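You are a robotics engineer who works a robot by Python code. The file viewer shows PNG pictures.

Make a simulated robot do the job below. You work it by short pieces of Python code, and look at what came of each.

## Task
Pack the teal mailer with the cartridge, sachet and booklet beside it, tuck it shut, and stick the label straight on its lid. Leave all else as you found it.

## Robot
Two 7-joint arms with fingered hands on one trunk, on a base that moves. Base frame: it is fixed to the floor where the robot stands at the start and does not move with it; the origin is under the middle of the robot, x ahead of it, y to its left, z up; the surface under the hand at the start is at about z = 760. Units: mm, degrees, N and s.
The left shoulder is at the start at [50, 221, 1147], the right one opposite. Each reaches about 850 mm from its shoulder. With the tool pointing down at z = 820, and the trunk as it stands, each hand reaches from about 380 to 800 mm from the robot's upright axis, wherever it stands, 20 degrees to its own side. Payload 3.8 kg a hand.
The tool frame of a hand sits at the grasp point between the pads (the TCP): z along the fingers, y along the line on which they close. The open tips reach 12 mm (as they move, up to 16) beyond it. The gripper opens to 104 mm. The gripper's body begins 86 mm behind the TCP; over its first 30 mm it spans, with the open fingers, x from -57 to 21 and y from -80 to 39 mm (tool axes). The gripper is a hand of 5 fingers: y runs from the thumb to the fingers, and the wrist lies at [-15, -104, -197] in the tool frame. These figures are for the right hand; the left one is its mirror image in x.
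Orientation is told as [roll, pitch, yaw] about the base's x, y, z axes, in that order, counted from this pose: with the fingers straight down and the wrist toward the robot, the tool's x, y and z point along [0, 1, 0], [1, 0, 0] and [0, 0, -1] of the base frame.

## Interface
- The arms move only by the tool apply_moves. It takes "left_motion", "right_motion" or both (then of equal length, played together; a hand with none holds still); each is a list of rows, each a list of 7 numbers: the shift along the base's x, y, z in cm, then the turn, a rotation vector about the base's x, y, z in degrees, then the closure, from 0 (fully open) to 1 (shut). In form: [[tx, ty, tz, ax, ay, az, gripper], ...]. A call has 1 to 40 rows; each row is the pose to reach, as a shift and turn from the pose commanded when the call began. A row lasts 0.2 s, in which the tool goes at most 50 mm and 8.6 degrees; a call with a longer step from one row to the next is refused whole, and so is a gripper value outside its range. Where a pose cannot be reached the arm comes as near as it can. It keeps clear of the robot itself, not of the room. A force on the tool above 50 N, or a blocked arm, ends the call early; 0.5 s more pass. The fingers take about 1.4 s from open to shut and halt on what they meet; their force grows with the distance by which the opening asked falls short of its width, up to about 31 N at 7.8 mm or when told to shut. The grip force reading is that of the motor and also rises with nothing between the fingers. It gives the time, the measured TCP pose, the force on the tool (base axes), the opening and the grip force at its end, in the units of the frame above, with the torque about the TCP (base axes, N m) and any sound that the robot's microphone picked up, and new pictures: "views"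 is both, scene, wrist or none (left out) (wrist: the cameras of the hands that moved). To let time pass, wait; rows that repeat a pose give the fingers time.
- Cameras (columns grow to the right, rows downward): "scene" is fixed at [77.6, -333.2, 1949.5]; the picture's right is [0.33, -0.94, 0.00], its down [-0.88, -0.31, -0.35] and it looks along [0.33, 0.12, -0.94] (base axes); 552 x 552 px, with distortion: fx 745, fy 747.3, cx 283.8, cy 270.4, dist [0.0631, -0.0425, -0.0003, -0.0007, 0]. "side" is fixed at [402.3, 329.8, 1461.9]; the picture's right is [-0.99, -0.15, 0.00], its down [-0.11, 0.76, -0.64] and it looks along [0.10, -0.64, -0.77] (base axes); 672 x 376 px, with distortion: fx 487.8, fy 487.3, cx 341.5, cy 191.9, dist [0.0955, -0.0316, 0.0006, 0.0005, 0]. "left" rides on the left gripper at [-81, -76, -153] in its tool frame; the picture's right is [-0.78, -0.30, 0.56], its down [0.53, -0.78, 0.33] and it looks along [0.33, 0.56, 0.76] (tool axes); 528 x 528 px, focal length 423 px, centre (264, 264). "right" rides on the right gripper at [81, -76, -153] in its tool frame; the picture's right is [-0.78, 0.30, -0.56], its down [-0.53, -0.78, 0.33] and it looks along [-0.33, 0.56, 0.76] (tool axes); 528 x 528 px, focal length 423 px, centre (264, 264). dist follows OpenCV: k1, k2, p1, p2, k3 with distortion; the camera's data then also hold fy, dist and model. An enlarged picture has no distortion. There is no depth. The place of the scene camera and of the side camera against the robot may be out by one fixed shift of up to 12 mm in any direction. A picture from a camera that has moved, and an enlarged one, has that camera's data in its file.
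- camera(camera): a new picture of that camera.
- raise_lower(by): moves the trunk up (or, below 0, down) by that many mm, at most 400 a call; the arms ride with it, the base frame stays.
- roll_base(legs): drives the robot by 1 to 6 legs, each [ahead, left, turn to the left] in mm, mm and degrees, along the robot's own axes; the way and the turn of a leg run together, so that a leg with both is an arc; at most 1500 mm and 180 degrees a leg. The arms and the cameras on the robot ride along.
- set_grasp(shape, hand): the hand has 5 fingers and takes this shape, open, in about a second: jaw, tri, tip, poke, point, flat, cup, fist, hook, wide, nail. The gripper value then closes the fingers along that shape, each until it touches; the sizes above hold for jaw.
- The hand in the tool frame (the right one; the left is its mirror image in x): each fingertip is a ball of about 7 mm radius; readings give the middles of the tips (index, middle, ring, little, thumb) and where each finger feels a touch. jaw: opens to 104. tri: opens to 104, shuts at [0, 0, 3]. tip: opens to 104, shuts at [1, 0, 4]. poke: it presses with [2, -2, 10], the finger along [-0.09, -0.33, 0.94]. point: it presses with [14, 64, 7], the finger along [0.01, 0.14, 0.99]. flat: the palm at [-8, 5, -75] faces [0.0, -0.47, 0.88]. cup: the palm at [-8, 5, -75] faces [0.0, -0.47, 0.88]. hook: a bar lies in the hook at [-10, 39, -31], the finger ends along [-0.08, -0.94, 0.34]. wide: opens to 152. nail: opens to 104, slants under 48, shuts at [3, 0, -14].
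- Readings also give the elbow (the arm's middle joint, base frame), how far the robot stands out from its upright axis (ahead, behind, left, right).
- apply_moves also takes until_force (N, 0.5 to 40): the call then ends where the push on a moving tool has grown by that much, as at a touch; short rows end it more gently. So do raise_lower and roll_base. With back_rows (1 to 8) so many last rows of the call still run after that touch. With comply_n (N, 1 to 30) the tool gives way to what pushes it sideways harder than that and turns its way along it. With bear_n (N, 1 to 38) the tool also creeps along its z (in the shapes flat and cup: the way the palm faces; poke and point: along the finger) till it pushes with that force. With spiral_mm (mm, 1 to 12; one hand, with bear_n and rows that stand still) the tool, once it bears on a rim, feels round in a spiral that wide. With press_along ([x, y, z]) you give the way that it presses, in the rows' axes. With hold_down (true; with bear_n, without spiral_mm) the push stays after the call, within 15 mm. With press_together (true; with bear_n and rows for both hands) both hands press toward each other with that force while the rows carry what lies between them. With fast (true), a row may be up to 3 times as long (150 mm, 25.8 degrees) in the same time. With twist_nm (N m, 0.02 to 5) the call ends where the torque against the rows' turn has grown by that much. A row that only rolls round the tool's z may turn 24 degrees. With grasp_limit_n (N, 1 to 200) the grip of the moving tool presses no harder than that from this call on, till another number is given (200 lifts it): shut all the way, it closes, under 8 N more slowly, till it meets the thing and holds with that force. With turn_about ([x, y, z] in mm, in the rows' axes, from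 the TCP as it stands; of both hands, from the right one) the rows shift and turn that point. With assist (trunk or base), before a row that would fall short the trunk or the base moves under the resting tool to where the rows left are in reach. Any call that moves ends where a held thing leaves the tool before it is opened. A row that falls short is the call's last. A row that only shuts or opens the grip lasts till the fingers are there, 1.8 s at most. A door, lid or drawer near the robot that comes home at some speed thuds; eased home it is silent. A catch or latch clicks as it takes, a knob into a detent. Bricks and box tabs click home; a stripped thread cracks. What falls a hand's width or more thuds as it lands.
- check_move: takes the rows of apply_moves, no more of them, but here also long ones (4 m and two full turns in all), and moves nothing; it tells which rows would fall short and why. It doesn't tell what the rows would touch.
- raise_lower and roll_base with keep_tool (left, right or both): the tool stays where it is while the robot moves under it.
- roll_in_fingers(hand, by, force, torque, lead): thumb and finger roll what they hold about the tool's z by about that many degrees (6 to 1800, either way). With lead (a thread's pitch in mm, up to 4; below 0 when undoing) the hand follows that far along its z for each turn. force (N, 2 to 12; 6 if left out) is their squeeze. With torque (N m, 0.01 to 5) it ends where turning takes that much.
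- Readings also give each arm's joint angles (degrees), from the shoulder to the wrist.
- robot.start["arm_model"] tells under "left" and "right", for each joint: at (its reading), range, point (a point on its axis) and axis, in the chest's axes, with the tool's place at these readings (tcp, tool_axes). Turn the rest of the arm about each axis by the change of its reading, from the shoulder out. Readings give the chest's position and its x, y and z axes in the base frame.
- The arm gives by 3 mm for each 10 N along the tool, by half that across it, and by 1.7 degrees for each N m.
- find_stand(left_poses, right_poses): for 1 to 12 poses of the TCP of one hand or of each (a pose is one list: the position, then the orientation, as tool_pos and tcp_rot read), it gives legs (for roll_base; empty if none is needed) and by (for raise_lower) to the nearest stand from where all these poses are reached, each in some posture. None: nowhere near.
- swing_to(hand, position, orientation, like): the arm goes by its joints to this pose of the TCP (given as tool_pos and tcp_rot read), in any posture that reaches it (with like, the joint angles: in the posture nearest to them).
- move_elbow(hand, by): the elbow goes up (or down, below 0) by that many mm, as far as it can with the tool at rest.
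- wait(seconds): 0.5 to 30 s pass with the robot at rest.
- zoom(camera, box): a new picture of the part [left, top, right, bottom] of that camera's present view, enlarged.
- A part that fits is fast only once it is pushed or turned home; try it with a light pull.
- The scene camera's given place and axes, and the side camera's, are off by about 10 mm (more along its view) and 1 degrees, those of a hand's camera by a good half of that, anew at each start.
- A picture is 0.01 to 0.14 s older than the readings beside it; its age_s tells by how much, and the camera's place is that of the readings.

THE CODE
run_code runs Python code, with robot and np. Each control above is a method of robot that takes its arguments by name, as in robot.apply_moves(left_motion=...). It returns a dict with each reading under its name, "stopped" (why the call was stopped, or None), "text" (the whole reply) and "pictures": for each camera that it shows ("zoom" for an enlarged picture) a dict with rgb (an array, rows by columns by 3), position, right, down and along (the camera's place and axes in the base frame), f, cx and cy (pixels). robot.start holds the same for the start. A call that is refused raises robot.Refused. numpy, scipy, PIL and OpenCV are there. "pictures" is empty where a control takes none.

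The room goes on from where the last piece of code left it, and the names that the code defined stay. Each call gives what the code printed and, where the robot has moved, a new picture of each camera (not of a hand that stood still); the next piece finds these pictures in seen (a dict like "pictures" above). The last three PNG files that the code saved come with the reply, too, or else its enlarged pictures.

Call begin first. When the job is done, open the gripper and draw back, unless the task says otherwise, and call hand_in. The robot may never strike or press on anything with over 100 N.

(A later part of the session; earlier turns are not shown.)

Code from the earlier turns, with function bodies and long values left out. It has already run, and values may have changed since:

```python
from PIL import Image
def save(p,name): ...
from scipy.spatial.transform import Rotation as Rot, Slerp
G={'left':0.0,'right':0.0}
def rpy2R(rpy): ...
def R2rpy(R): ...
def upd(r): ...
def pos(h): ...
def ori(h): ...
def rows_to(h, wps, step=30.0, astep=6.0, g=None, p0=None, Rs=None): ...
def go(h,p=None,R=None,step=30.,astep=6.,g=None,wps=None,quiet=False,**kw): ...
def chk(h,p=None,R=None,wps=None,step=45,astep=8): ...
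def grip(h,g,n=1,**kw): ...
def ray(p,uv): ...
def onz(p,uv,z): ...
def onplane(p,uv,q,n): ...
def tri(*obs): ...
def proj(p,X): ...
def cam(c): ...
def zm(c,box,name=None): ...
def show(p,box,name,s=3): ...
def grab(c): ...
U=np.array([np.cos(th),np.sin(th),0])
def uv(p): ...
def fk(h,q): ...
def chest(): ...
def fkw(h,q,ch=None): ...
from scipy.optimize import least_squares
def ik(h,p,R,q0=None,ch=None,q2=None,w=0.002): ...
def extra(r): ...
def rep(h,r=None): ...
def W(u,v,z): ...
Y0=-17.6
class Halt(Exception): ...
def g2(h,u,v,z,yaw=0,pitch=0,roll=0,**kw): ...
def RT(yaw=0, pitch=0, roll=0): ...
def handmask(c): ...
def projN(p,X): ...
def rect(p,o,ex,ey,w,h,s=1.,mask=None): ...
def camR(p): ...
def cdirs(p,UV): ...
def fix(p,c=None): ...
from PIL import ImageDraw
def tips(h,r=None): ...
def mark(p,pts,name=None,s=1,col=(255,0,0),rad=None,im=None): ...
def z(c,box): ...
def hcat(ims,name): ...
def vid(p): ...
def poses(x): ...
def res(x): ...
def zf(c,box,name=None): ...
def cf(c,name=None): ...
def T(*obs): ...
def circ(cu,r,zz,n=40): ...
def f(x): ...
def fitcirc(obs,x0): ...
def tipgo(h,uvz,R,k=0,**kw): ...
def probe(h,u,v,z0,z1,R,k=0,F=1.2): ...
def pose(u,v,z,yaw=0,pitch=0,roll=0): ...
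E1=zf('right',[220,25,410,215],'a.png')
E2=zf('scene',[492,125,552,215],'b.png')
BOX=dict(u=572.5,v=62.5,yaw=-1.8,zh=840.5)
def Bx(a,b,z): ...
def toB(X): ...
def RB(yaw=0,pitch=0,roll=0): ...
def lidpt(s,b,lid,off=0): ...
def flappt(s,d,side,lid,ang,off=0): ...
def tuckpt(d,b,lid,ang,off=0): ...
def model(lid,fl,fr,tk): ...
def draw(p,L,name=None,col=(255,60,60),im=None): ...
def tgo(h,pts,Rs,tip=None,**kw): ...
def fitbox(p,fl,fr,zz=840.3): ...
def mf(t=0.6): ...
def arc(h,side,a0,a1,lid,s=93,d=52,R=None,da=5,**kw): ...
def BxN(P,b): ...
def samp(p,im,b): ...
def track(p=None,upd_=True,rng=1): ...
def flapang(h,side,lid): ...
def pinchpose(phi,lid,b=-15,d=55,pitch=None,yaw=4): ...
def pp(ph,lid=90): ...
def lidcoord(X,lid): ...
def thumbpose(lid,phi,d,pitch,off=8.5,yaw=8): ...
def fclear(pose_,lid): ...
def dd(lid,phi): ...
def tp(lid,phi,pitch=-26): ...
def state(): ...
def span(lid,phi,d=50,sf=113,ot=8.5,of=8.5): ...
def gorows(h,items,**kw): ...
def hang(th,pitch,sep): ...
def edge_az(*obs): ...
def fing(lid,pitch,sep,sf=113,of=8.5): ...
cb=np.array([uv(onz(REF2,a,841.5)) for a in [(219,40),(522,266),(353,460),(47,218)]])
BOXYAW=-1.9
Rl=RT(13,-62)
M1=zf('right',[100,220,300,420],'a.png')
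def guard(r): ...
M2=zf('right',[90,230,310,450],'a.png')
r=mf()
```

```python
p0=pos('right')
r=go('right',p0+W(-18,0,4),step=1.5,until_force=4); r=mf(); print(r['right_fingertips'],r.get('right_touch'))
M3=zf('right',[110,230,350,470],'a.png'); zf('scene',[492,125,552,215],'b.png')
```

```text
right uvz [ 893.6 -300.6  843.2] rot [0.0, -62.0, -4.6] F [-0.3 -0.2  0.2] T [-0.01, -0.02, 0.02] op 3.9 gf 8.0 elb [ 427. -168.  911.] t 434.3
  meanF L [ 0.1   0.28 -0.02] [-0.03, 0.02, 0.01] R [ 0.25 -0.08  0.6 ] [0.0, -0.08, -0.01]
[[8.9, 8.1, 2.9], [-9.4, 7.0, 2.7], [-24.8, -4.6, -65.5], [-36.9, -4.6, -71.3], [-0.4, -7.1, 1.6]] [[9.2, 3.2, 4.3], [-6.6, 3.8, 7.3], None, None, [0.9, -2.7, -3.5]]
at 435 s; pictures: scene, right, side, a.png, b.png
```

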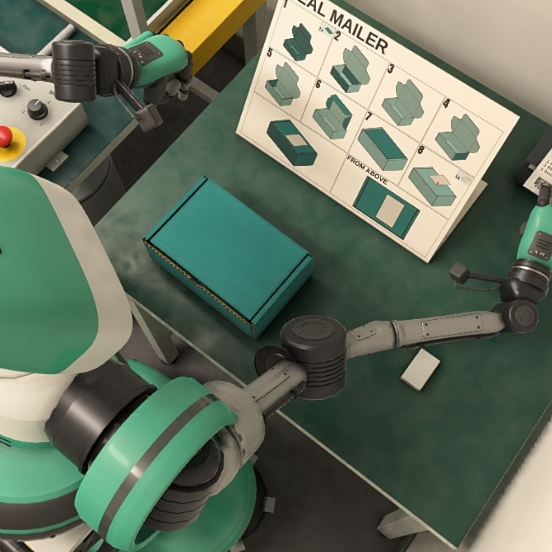

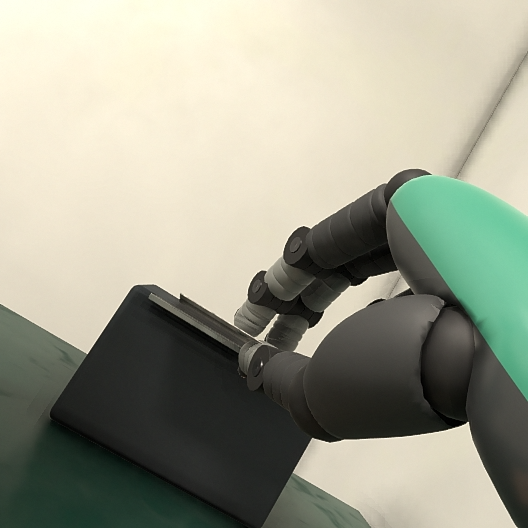

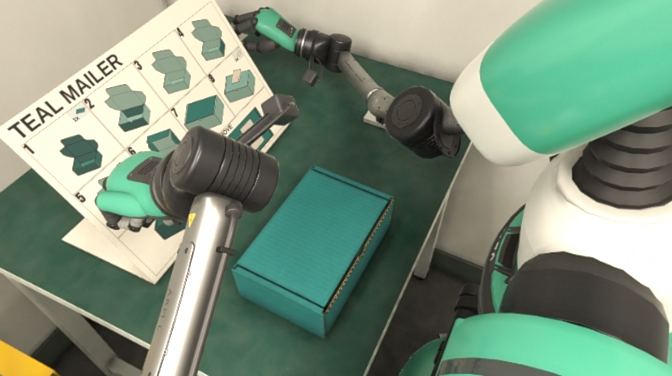

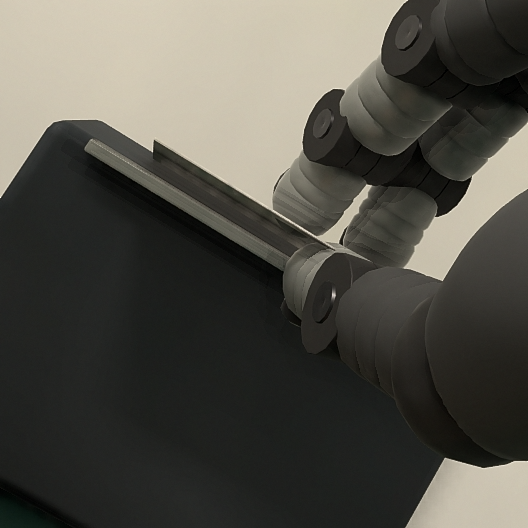

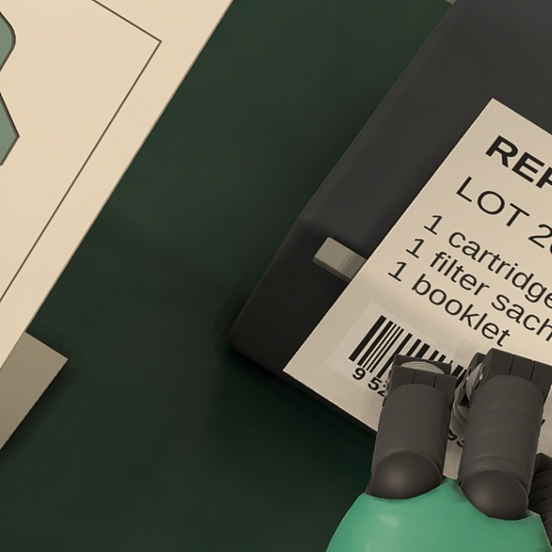

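```python
p0=pos('right')
r=guard(go('right',p0+W(-18,0,30),step=3)); print(r['right_fingertips'],r.get('right_touch'))
zf('right',[110,230,350,470],'a.png')
r=upd(robot.raise_lower(by=70)); rep('right'); rep('left'); guard(r); print(r['right_fingertips'],r.get('right_touch'))
zf('right',[110,230,350,470],'b.png')
```

```text
right uvz [ 875.3 -302.5  872.6] rot [0.1, -61.8, -4.6] F [0.3 0.2 0.1] T [0.0, 0.02, 0.0] op 3.9 gf 7.5 elb [ 405. -157.  881.] t 437.5
[[8.9, 8.1, 2.9], [-9.4, 6.7, 2.6], [-24.8, -4.6, -65.5], [-36.9, -4.6, -71.3], [0.4, -5.4, 2.6]] [[9.2, 2.1, 3.6], [-8.0, 2.3, 4.3], None, None, [0.5, 0.3, 1.6]]
right uvz [ 874.8 -301.3  940.5] rot [0.1, -61.7, -4.8] F [-0.4  1.3  0.9] T [-0.06, 0.04, 0.01] op 3.9 gf 7.8 elb [ 379. -199.  972.] t 438.9
left uvz [ 604.8  217.9 1068.1] rot [0.2, -10.1, -22.5] F [ 0.6  0.1 -0.2] T [-0.01, 0.0, -0.03] op 0.0 gf 0.0 elb [ 359.  494. 1058.] t 438.9
[[8.9, 8.1, 2.9], [-9.4, 6.7, 2.6], [-24.8, -4.6, -65.5], [-36.9, -4.6, -71.3], [-0.2, -3.9, 1.4]] [[9.4, 2.5, 2.1], [-8.1, 1.5, 1.7], None, None, [0.8, 2.2, 1.4]]
at 439 s; pictures: scene, right, left, side, a.png, b.png
```

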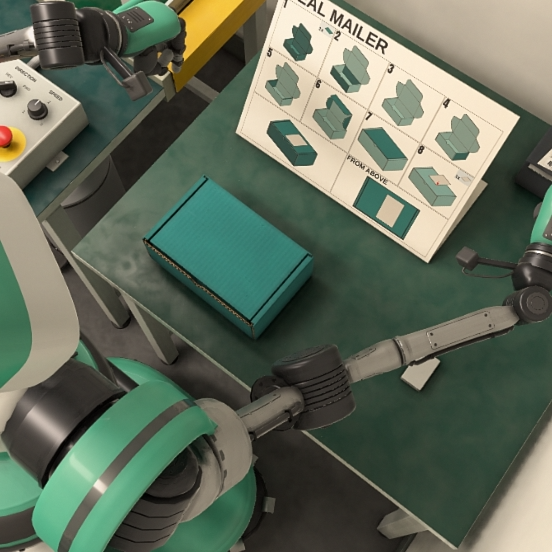

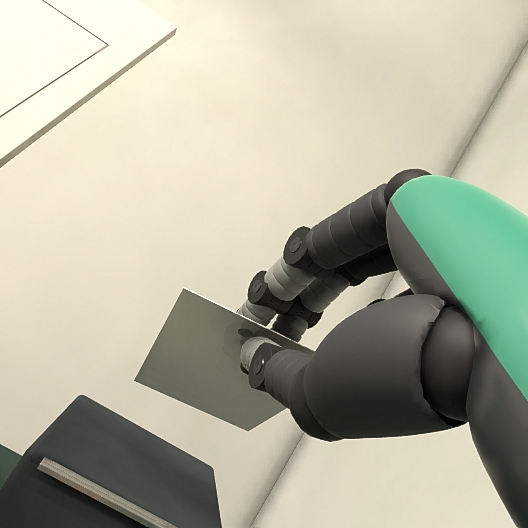

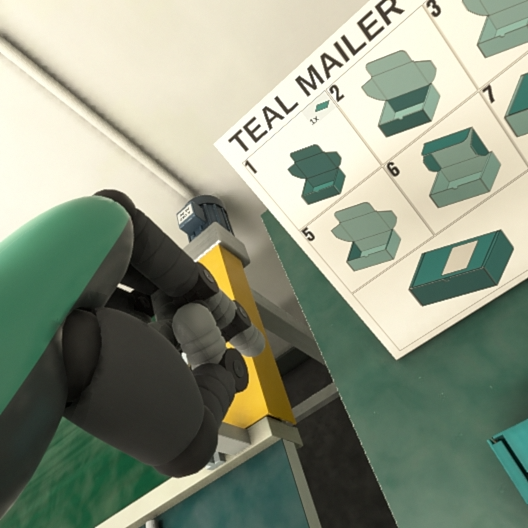

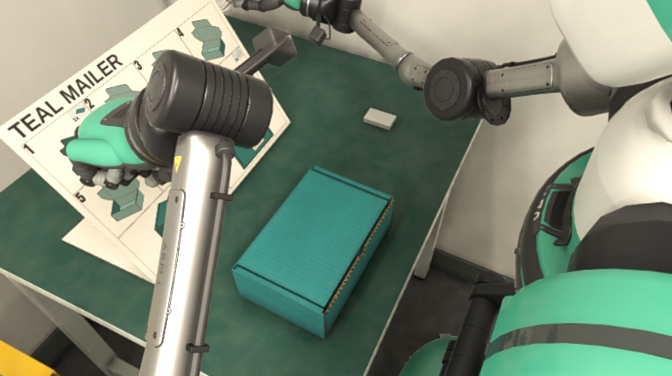

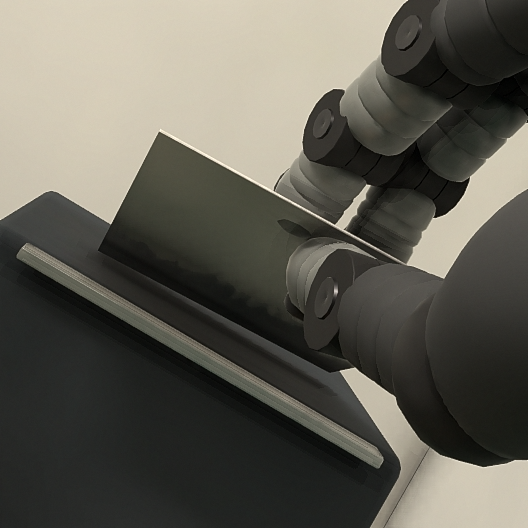

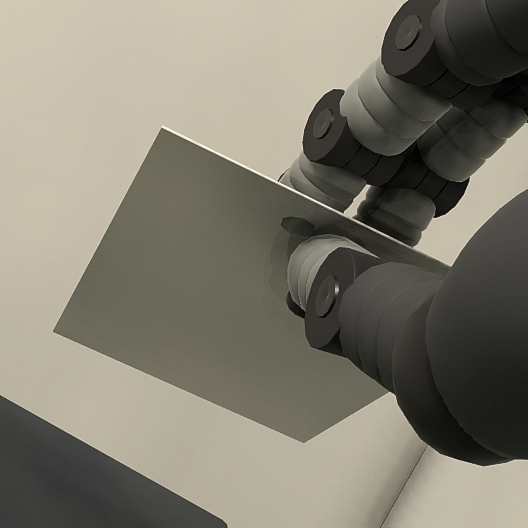

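```python
r=upd(robot.roll_base(legs=[[-105,0,0]])); rep('right'); rep('left'); guard(r)
guard(go('right',W(700,-300,950),Rl,step=12))
r=upd(robot.raise_lower(by=110,keep_tool='both')); rep('right'); rep('left'); guard(r)
print(r['right_joint angles'],r.get('right_touch'))
Rb=RT(13+BOXYAW,-75)
wps=[(W(560,-280,950),Rl),(W(480,-150,940),Rl),(W(455,38,930),Rb),(W(452,38,870),Rb)]
chk('right',wps=wps)
q0=r['right_joint angles']
pc=pos('right')
for P,R in wps:
    for f in (.33,.66,1):
        q0,e,pts=ik('right',pc+(P-pc)*f,R,q0=q0)
    pc=P; print(q0.round(),round(e,1),uv(pts[3]).round(),uv(pts[5]).round())
```

```text
right uvz [ 767.8 -301.7  941.6] rot [0.0, -61.7, -4.8] F [ 0.6 -0.3 -0.9] T [0.03, 0.0, -0.04] op 2.9 gf 7.9 elb [ 272. -199.  972.] t 440.7
left uvz [ 500.6  218.5 1070. ] rot [0.2, -9.8, -22.7] F [-0.2  0.5  0.2] T [-0.01, -0.01, -0.01] op 0.0 gf 0.1 elb [ 256.  491. 1060.] t 440.7
right uvz [ 698.1 -298.5  951. ] rot [0.3, -62.0, -4.5] F [0.1 0.  0. ] T [0.03, 0.01, 0.02] op 2.0 gf 7.8 elb [ 206. -190.  912.] t 442.5
right uvz [ 697.7 -300.   950.9] rot [0.4, -62.0, -4.5] F [0.5 0.6 0.4] T [0.0, 0.0, -0.01] op 1.0 gf 8.1 elb [ 218. -206. 1062.] t 444.8
left uvz [ 497.4  218.8 1068.7] rot [0.2, -9.9, -22.7] F [ 0.2 -0.7  0.3] T [-0.01, 0.0, -0.03] op 0.0 gf 0.0 elb [ 193.  505. 1142.] t 444.8
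[42.1, 9.1, 39.9, 37.7, 95.6, -51.1, -117.0] [[8.2, 1.6, 3.5], [-8.9, 0.8, 1.9], None, None, [-0.2, 0.7, 2.1]]
right hand would fall short: row 12, 13, 14, 15 (row 12: the arm would meet the robot's body; short by 37.0 mm and 3.0 degrees; another posture of the arm reaches the last pose; with assist the robot looks for a place from which the rows are in reach)
right fingertips at the last pose, as now bent (base frame): [[450.0, -92.0, 877.0], [447.0, -108.0, 875.0], [377.0, -117.0, 882.0], [370.0, -128.0, 884.0], [445.0, -100.0, 866.0]]
[ 12.  -4.  40.  85.  92. -53. -97.] 0.0 [  91. -139.  980.] [ 346. -345.  950.]
[  -9.  -23.   29.  108.   92.  -48. -103.] 0.0 [ -8. -39. 990.] [ 266. -215.  940.]
[ -21.  -23.   -2.   95.  140.  -42. -162.] 0.0 [ -60.  -25. 1006.] [244. -19. 880.]
[ -16.  -23.    4.   81.  144.  -51. -167.] 0.0 [-35. -29. 998.] [241. -19. 820.]
at 445 s; pictures: scene, right, left, side
```

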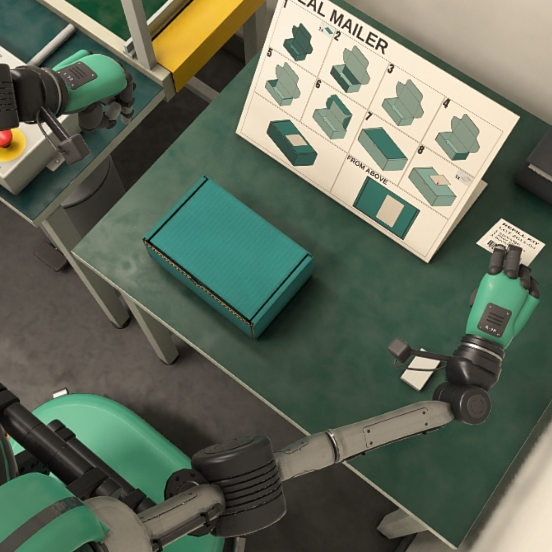

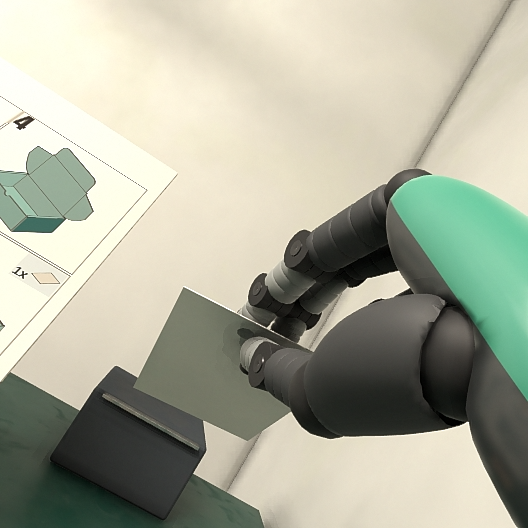

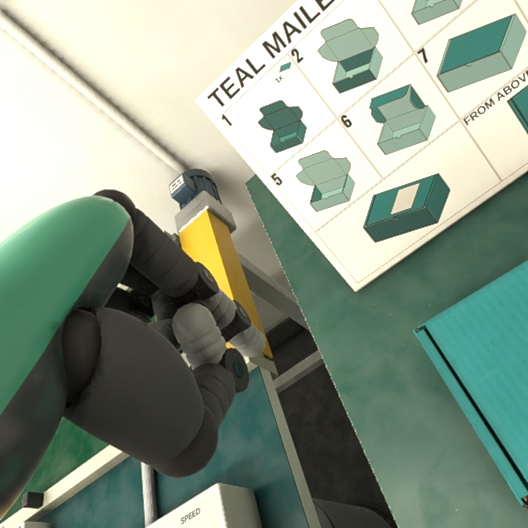

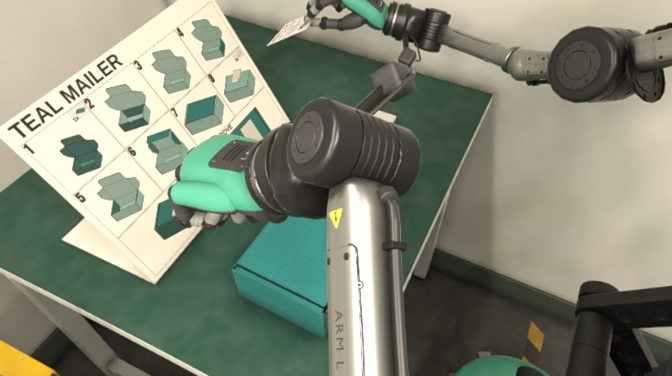

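```python
r=go('right',W(650,-280,1000),RT(10,-40),step=15,astep=4,grasp_limit_n=6); guard(r); print(r['right_joint angles'],r['right_fingertips'],r.get('right_touch'))
r=go('right',W(600,-200,1010),RT(10,-20),step=15,astep=4); guard(r); print(r['right_joint angles'])
wps=[(W(520,-80,1000),RT(10,-20)),(W(470,38,980),RT(11,-30)),(W(455,38,930),Rb),(W(452,38,870),Rb)]
chk('right',wps=wps)
```

```text
right uvz [ 651.4 -280.1  999.6] rot [-0.6, -40.3, -7.4] F [ 0.6 -0.6  0.5] T [0.0, -0.03, 0.01] op 1.8 gf 6.3 elb [ 143. -232. 1019.] t 446.6
[23.1, 16.3, 14.2, 82.2, 53.7, -39.4, -43.2] [[9.0, 7.0, 3.7], [-8.0, 7.2, 3.2], [-24.8, -4.6, -65.5], [-36.9, -4.6, -71.3], [0.2, -4.2, 1.9]] [[8.8, 1.9, 2.8], [-7.8, 1.2, 2.4], None, None, [-0.6, 1.1, 3.1]]
right uvz [ 597.8 -198.3 1010.4] rot [0.1, -19.8, -8.0] F [ 0.5 -0.5  0.3] T [0.05, 0.01, -0.02] op 1.9 gf 5.9 elb [ 147. -208. 1013.] t 448.5
[23.3, 12.5, 6.6, 99.8, 24.7, -67.0, -14.0]
every row is in reach
right fingertips at the last pose, as now bent (base frame): [[451.0, -93.0, 876.0], [448.0, -111.0, 876.0], [377.0, -119.0, 882.0], [370.0, -131.0, 884.0], [445.0, -102.0, 865.0]]
at 449 s; pictures: scene, right, side
```

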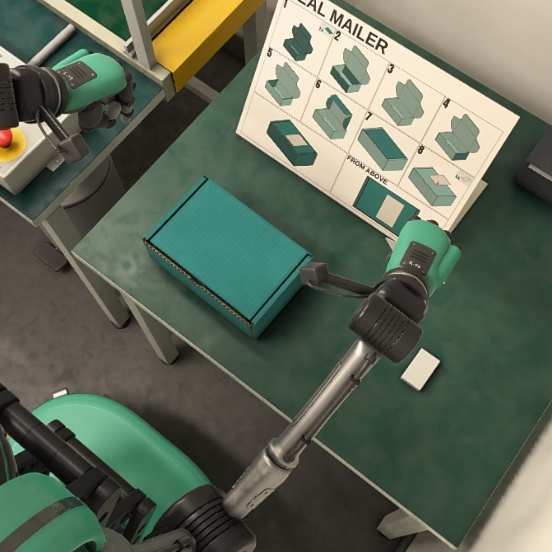

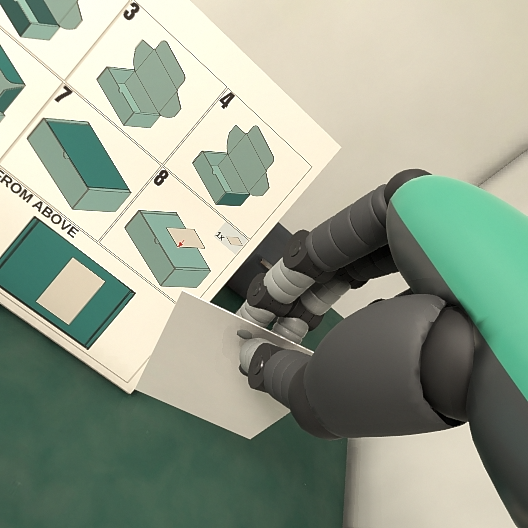

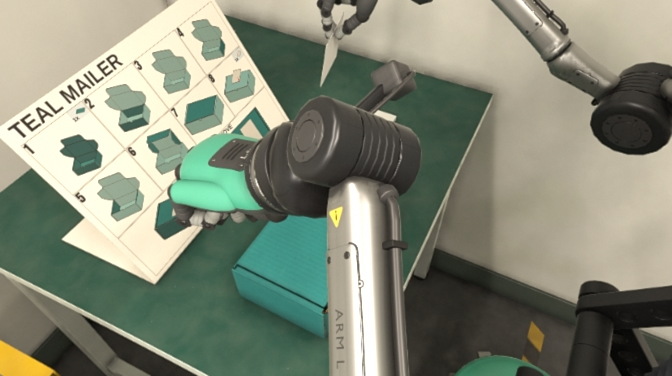

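```python
guard(go('left',W(440,315,930),RT(-25,-10)))
guard(go('right',wps=[(W(520,-80,1005),RT(10,-20)),(W(475,38,995),RT(5,-30))],step=18,astep=4))
r=guard(go('right',W(455,38,930),RT(3,-75),step=12,astep=4)); print(r['right_joint angles'],r['right_fingertips'],r.get('right_touch'))
N1=zf('side',[240,130,420,300],'a.png'); N2=zf('scene',[160,160,310,310],'b.png'); N3=zf('right',[100,240,330,470],'c.png'); N4=cf('left')
```

```text
left uvz [438.6 314.5 930. ] rot [0.1, -9.9, -42.6] F [-0.1  0.2 -0.1] T [0.03, -0.02, 0.03] op 0.0 gf 0.1 elb [  75.  583. 1200.] t 450.9
right uvz [476.9  37.8 995.9] rot [0.2, -30.0, -12.5] F [ 0.1  0.1 -0.1] T [-0.03, -0.03, 0.0] op 2.3 gf 6.5 elb [  56. -184.  976.] t 454.8
right uvz [453.9  37.6 929.2] rot [-0.8, -75.1, -13.9] F [ 0.8 -0.7 -0.7] T [-0.03, -0.02, 0.01] op 2.3 gf 6.0 elb [  22. -212.  984.] t 457.6
[-1.3, 18.7, -47.6, 92.9, -119.0, -55.5, 125.2] [[8.3, 7.7, 2.8], [-9.0, 6.9, 2.9], [-24.8, -4.6, -65.5], [-36.9, -4.6, -71.3], [0.2, -4.2, 1.9]] [[7.9, 2.1, 1.6], [-7.1, 0.2, 2.6], None, None, [0.4, 1.0, 3.0]]
at 458 s; pictures: scene, right, left, side, a.png, b.png, c.png
```

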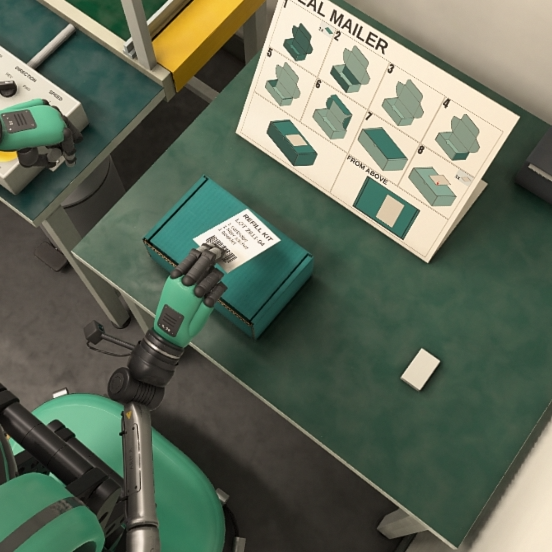

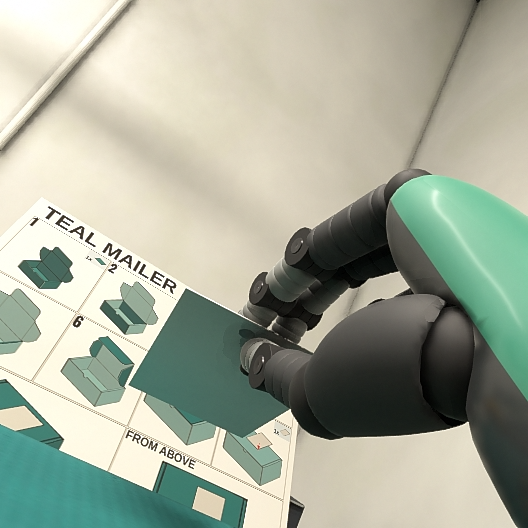

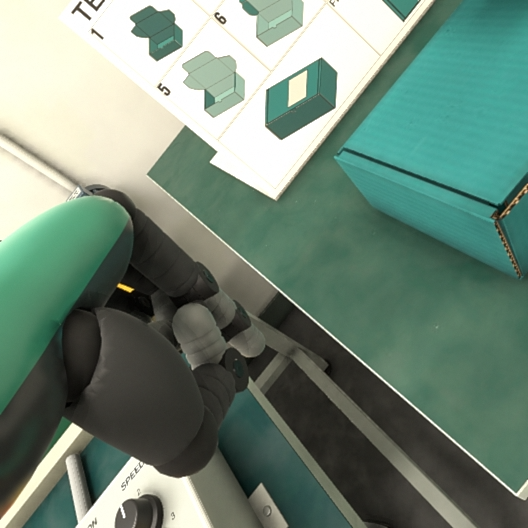

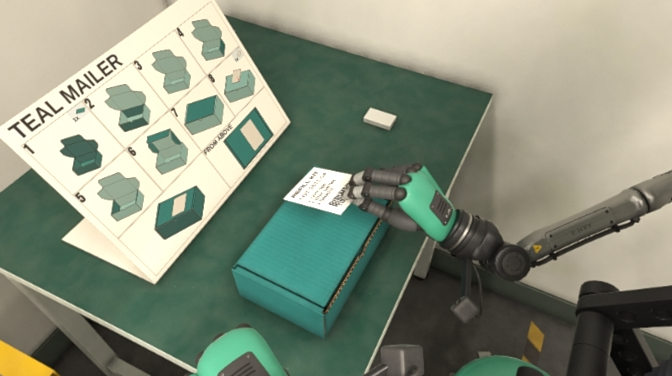

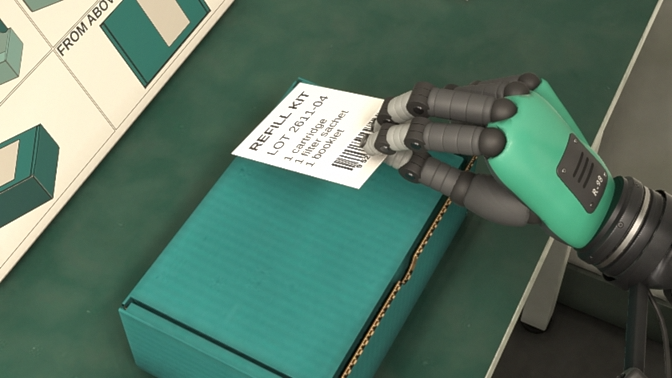

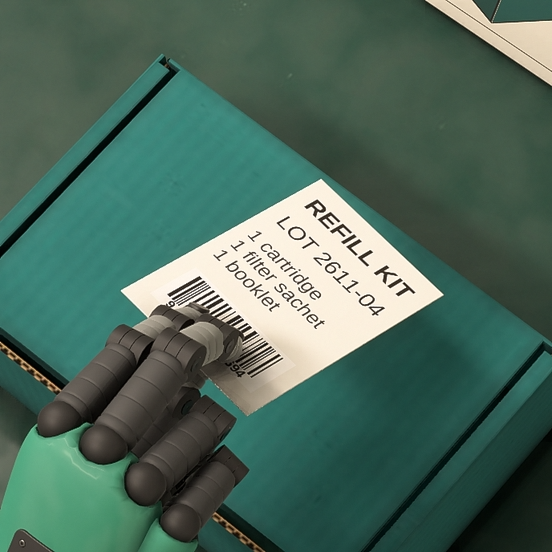

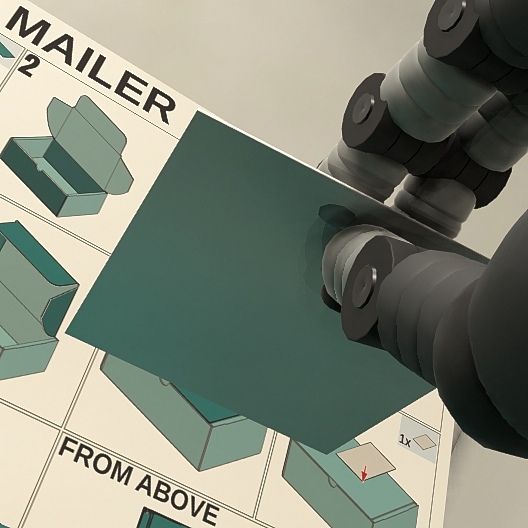

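```python
LC=dict(BL=(57.5,38,0),BR=(57.5,-38,0),FL=(-57.5,38,0),FR=(-57.5,-38,0))
def fitlabel(obs,x0):
    def f(x):
        R=Rot.from_euler('xyz',x[3:6],degrees=True).as_matrix(); o=[]
        for p_,k,px in obs:
            q=x[:3]+R@(np.array(LC[k])*[x[6],x[7],1]); o_,d=ray(p_,px); X=W(*q)-o_; o+=list(X-d*(X@d))
        return o+[(x[6]-1)*60,(x[7]-1)*40]
    s=least_squares(f,list(x0)+[1,1]); x=s.x; R=Rot.from_euler('xyz',x[3:6],degrees=True).as_matrix()
    print('label c',x[:3].round(1),'rpy',x[3:6].round(1),'size',(x[6:]*[115,76]).round(1),'res',np.linalg.norm(np.array(s.fun[:-2]).reshape(-1,3),axis=1).round(1))
    print({k:(x[:3]+R@np.array(v)).round(1) for k,v in LC.items()})
    return x[:3],R
obs=[(N1,'BL',(231,153)),(N1,'BR',(296,81)),(N1,'FL',(359,188)),(N1,'FR',(384,99)),(N2,'BL',(323,179)),(N2,'BR',(443,295)),(N2,'FL',(121,290)),(N2,'FR',(247,416)),(N3,'FL',(197,110)),(N3,'BL',(65,332)),(N3,'BR',(330,454))]
lc,lR=fitlabel(obs,[500,38,910,0,18,0])
TB=Rot.from_euler('z',Y0,degrees=True).as_matrix()
lab_in_hand=(ori('right').T@(W(*lc)-pos('right')),ori('right').T@TB@lR); print(lab_in_hand)
# box corners once more, from both fixed cameras
s_=zf('side',[220,150,420,345]); sc_=zf('scene',[125,160,325,360]); hcat([mark(s_,[W(*c) for c in cb]),mark(sc_,[W(*c) for c in cb])],'a.png')
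```

```text
label c [502.2  32.4 912.7] rpy [ -6.   24.3 -10.5] size [109.8  73.2] res [ 0.9  0.4  4.9 21.   1.2  3.5  5.1  8.1  2.5  2.7  4.6]
{'BL': array([559. ,  60.3, 885.5]), 'BR': array([548.5, -14.6, 892.7]), 'FL': array([455.9,  79.4, 932.8]), 'FR': array([445.4,   4.4, 940. ])}
(array([-7.6 , -3.59, 50.61]), array([[-0.21,  0.98,  0.  ],
       [-0.17, -0.04,  0.98],
       [ 0.96,  0.21,  0.17]]))
at 458 s; pictures: a.png
```

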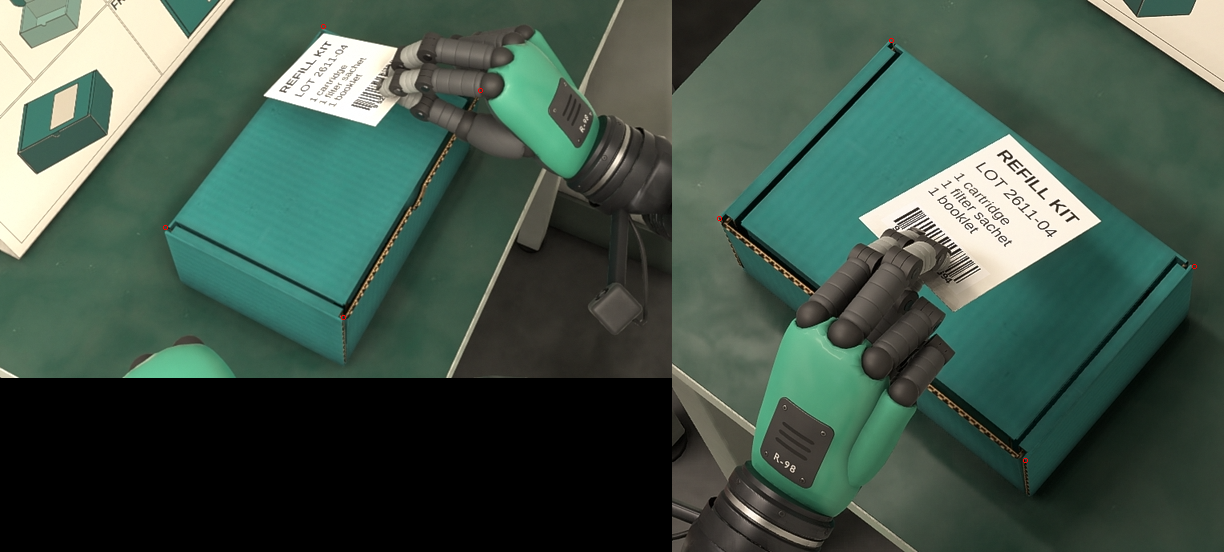

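```python
obs=[o for o in obs if not(o[0] is N1 and o[1]=='FR')]
lc,lR=fitlabel(obs,[500,38,910,0,18,0])
lab_in_hand=(ori('right').T@(W(*lc)-pos('right')),ori('right').T@TB@lR); print(lab_in_hand)
print([proj(s_,W(*c)).round(1) for c in cb])
print(np.array([uv(t) for t in tips('right')])[[0,1,4]])
```

```text
label c [498.8  31.5 912.6] rpy [ -2.9  22.6 -10.1] size [115.   75.8] res [1.  2.5 0.5 0.3 1.2 0.5 0.3 0.7 0.9 1.8]
{'BL': array([557. ,  59.7, 888.7]), 'BR': array([545.2, -15.3, 892.2]), 'FL': array([452.5,  78.3, 932.9]), 'FR': array([440.6,   3.3, 936.4])}
(array([-8.3 , -4.64, 47.38]), array([[-0.21,  0.98, -0.04],
       [-0.14,  0.01,  0.99],
       [ 0.97,  0.21,  0.14]]))
[array([165.2, 227.4]), array([323.2,  26.3]), array([480.2,  90.8]), array([343.4, 317.9])]
[[458.13  46.15 935.89]
 [458.91  28.87 935.15]
 [454.62  37.82 924.65]]
at 458 s; pictures: none, as the robot has not moved
```

```python
FAR=np.array([556.1,36.0,842.0])
def hand_for(sig,lift,far=None,yaw=BOXYAW):
    far=FAR if far is None else far
    Rl_=Rot.from_euler('xyz',[0,sig,yaw],degrees=True).as_matrix(); c=far+[0,0,lift]-Rl_@np.array([57.5,0,0])
    Rh_=TB@Rl_@lab_in_hand[1].T; return W(*c)-Rh_@lab_in_hand[0],Rh_
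P,R=hand_for(27,25); print(uv(P),R2rpy(TB.T@R))
guard(go('right',P,R,step=10,astep=3))
P,R=hand_for(27,7); guard(go('right',P,R,step=5,astep=3))
N1=zf('side',[240,150,400,300],'a.png'); N2=zf('scene',[170,180,310,320],'b.png'); N3=zf('right',[100,240,330,470],'c.png')
```

```text
[460.89  37.36 913.08] [ 10.12 -71.09   0.24]
right uvz [460.7  37.2 913.4] rot [10.6, -70.9, -18.2] F [ 0.3 -0.3  0.3] T [-0.02, 0.01, 0.03] op 1.4 gf 6.1 elb [  27. -233.  988.] t 459.3
right uvz [461.4  37.4 895.4] rot [9.3, -71.1, -16.3] F [ 1.1 -0.3  0.3] T [0.0, -0.04, -0.01] op 1.4 gf 5.6 elb [  32. -229.  983.] t 460.4
at 460 s; pictures: scene, right, side, a.png, b.png, c.png
```

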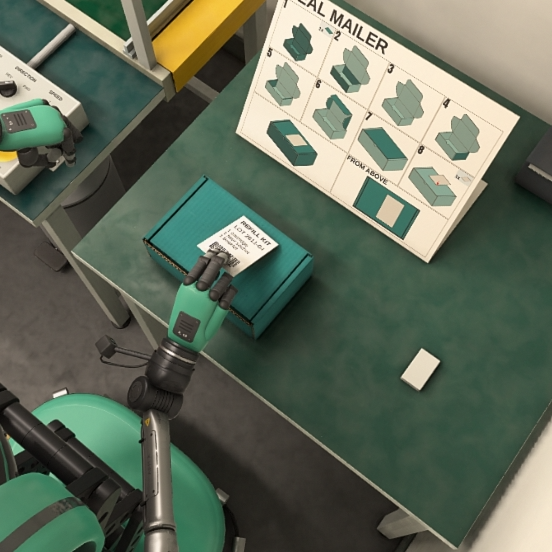

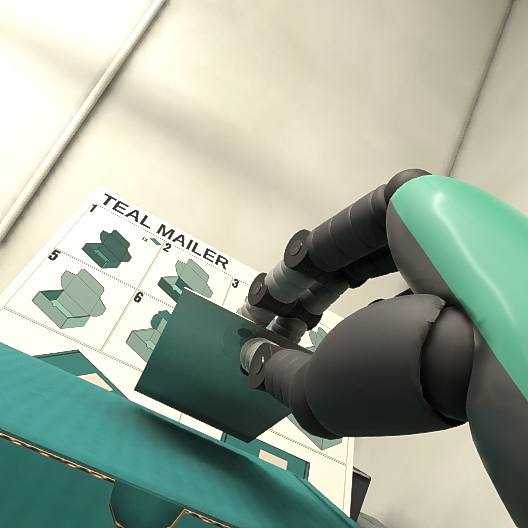

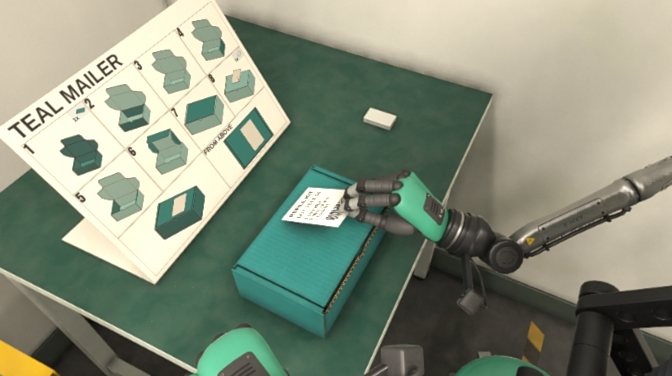

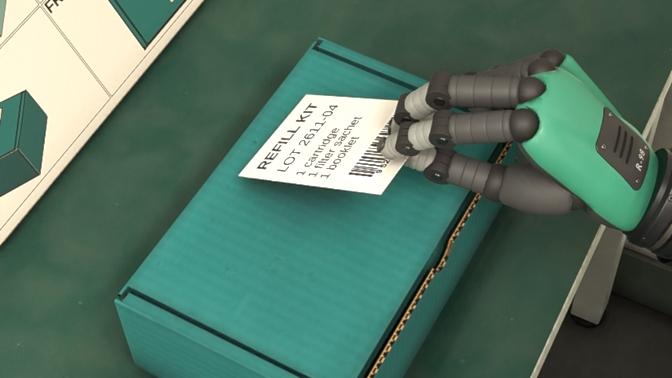

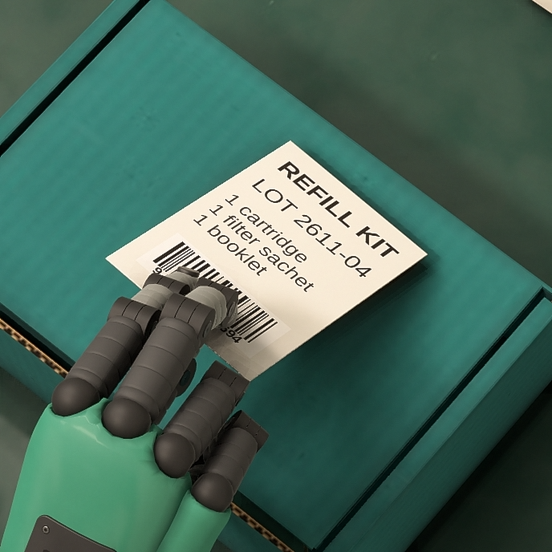

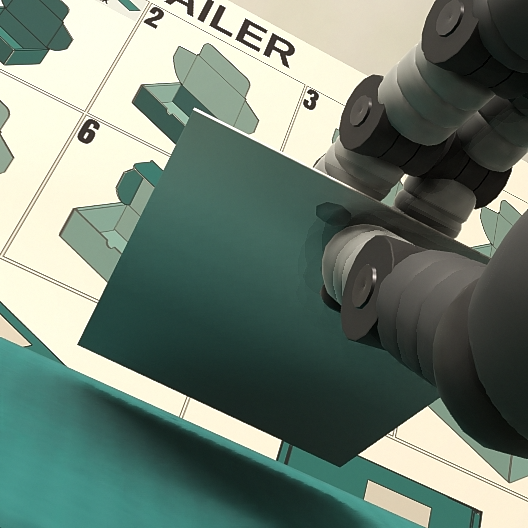

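```python
obs=[(N1,'BL',(238,176)),(N1,'BR',(307,94)),(N1,'FL',(380,194)),(N2,'BL',(290,141)),(N2,'BR',(428,255)),(N2,'FL',(106,259)),(N2,'FR',(250,381)),(N3,'FL',(194,109)),(N3,'BL',(78,344)),(N3,'BR',(340,466))]
lc,lR=fitlabel(obs,[500,38,880,0,27,0])
lab_in_hand=(ori('right').T@(W(*lc)-pos('right')),ori('right').T@TB@lR); print(lab_in_hand)
P,R=hand_for(27,7); print(uv(P),R2rpy(TB.T@R))
```

```text
label c [504.1  36.3 874.3] rpy [-0.2 27.9 -4.6] size [114.5  76.1] res [0.1 0.6 0.3 0.4 0.1 0.2 0.3 0.3 0.1 0.4]
{'BL': array([557.8,  70.1, 847.3]), 'BR': array([551.8,  -5.7, 847.5]), 'FL': array([456.5,  78.2, 901.1]), 'FR': array([450.5,   2.4, 901.3])}
(array([-9.68, -6.14, 46.28]), array([[-0.25,  0.97, -0.07],
       [-0.16,  0.03,  0.99],
       [ 0.96,  0.26,  0.15]]))
[461.82  36.81 895.51] [  9.52 -72.03   3.69]
at 460 s; pictures: none, as the robot has not moved
```

```python
P,R=hand_for(26,2.5); guard(go('right',P,R,step=2,astep=1.5))
def shots():
    return zf('side',[240,150,400,300],'a.png'),zf('scene',[170,180,310,320],'b.png'),zf('right',[100,240,330,470],'c.png')
N1,N2,N3=shots()
```

```text
right uvz [461.9  37.8 887.6] rot [9.3, -72.9, -13.5] F [-0.8  0.7  0. ] T [0.0, 0.0, 0.02] op 1.4 gf 6.0 elb [  42. -236.  990.] t 461.7
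at 462 s; pictures: scene, right, side, a.png, b.png, c.png
```

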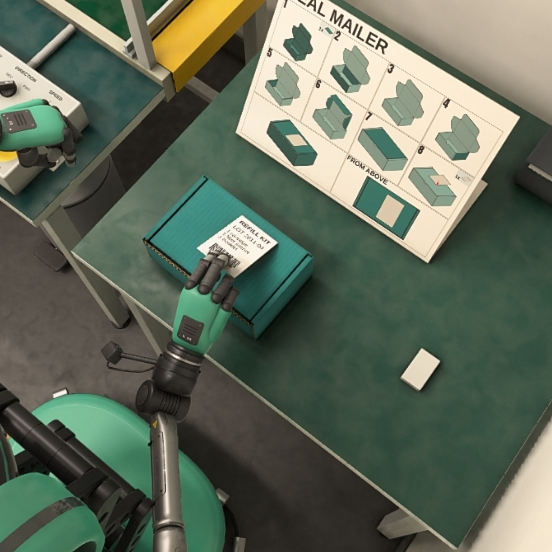

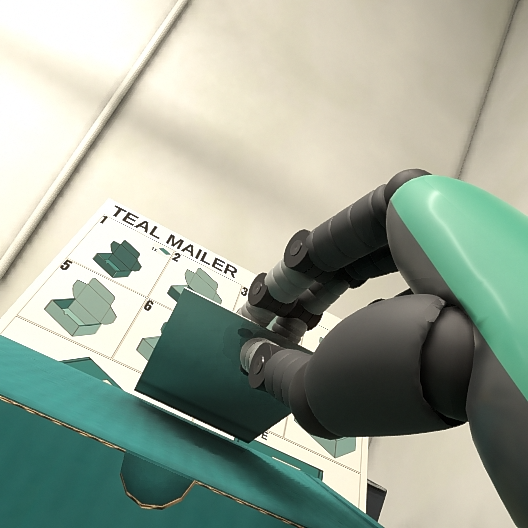

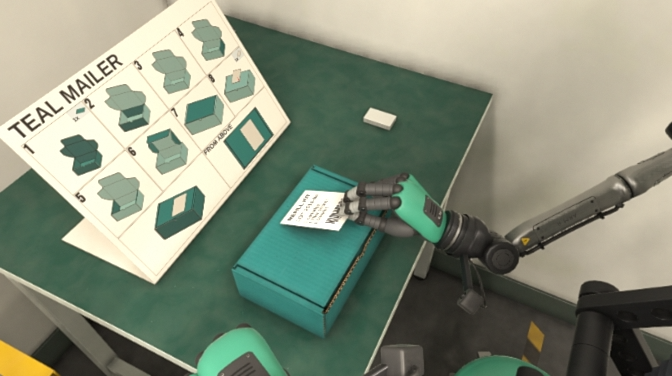

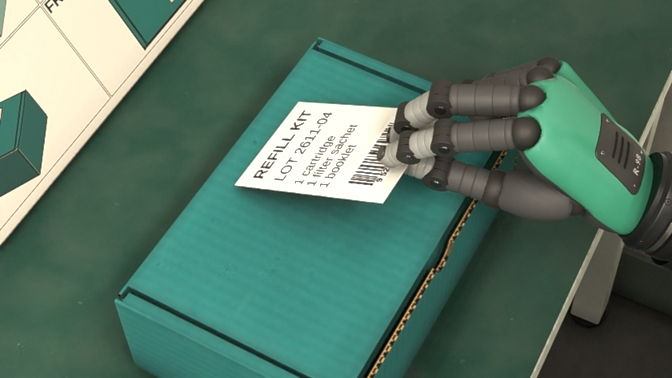

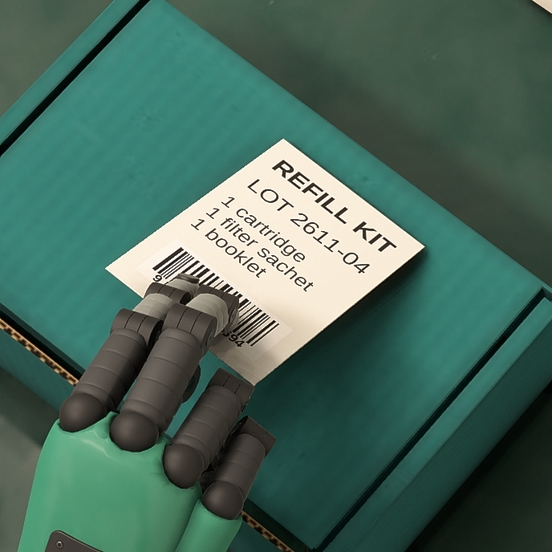

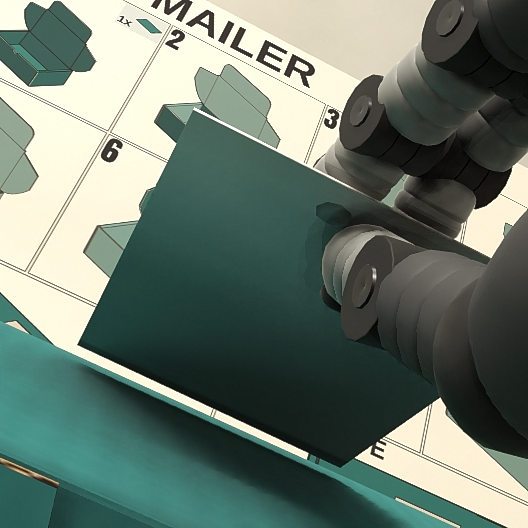

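```python
obs=[(N1,'BL',(234,185)),(N1,'BR',(298,101)),(N1,'FL',(383,204)),(N2,'BL',(282,138)),(N2,'BR',(425,246)),(N2,'FL',(106,269)),(N2,'FR',(254,386)),(N3,'FL',(193,109)),(N3,'BL',(78,344)),(N3,'BR',(341,467))]
lc,lR=fitlabel(obs,[500,38,880,0,27,0])
lab_in_hand=(ori('right').T@(W(*lc)-pos('right')),ori('right').T@TB@lR)
BOX.update(u=500.06,v=57.35,yaw=-1.9)   # box frame now centred on the lid
def toplook(p_,zz=841.5):
    im=Image.fromarray(rect(p_,Bx(90,130,zz),-(Bx(0,1,0)-Bx(0,0,0)),-(Bx(1,0,0)-Bx(0,0,0)),260,180,3)); d=ImageDraw.Draw(im)
    def px(a,b): return ((130-b)*3,(90-a)*3)
    d.line([px(56.7,18.5),px(56.7,-57.5),px(-58.3,-57.5),px(-58.3,18.5),px(56.7,18.5)],fill=(255,0,0))
    d.line([px(76,116.5),px(76,-116.5),px(-76,-116.5),px(-76,116.5),px(76,116.5)],fill=(255,255,0)); return im
sc_=zf('scene',[125,160,325,360]); toplook(sc_).save('a.png')
```

```text
label c [504.9  38.  869.4] rpy [ 0.2 25.9 -1.9] size [114.6  76. ] res [1.  0.6 1.2 0.6 0.2 0.3 0.4 1.6 1.1 1.1]
{'BL': array([557.9,  74.3, 844.4]), 'BR': array([555.3,  -1.7, 844.2]), 'FL': array([454.5,  77.7, 894.6]), 'FR': array([451.9,   1.7, 894.4])}
at 462 s; pictures: a.png
```

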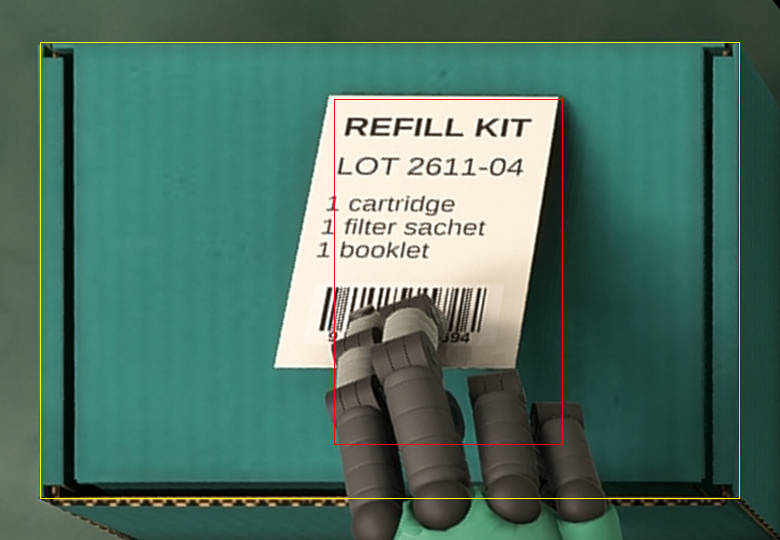

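```python
pin_t=np.array([0,1.3,2.5]); pin_l=lab_in_hand[1].T@(pin_t-lab_in_hand[0]); print(pin_l)
Rnow=ori('right'); axis=TB@Rot.from_euler('z',BOXYAW,degrees=True).as_matrix()@np.array([0,1.,0])
FAR=np.array([555.8,36.0,841.8])
def lay(sig,dp):
    Rl_=Rot.from_euler('xyz',[0,sig,BOXYAW],degrees=True).as_matrix(); q=FAR+Rl_@(pin_l-[57.5,0,0])
    Rh_=Rot.from_rotvec(axis*np.radians(dp)).as_matrix()@Rnow
    return W(*q)-Rh_@pin_t,Rh_
r=go('right',wps=[lay(26,0)]+[lay(s,(26-s)*5/13) for s in np.arange(25,12.9,-1)],until_force=2.5); r=mf(); print(r['right_fingertips'],r.get('right_touch'))
N1,N2,N3=shots(); sc_=zf('scene',[125,160,325,360]); toplook(sc_).save('b.png')
```

```text
[-44.45  -0.9   -0.74]
right uvz [453.3  38.4 865.1] rot [11.2, -68.4, -15.2] F [-0.8  0.5  0.4] T [-0.01, 0.0, -0.01] op 0.0 gf 6.4 elb [  33. -236.  990.] t 465.0
  meanF L [ 0.09 -0.2   0.1 ] [-0.01, 0.02, 0.0] R [ 0.05 -0.09  0.11] [-0.05, -0.01, 0.02]
[[9.9, 6.6, 4.1], [-9.2, 5.4, 3.0], [-24.8, -4.6, -65.5], [-36.9, -4.6, -71.3], [1.6, -4.4, 2.3]] [[9.2, 2.4, 4.3], [-9.0, 0.7, 4.7], None, None, [0.0, 0.4, 1.0]]
at 466 s; pictures: scene, right, side, a.png, c.png, b.png
```

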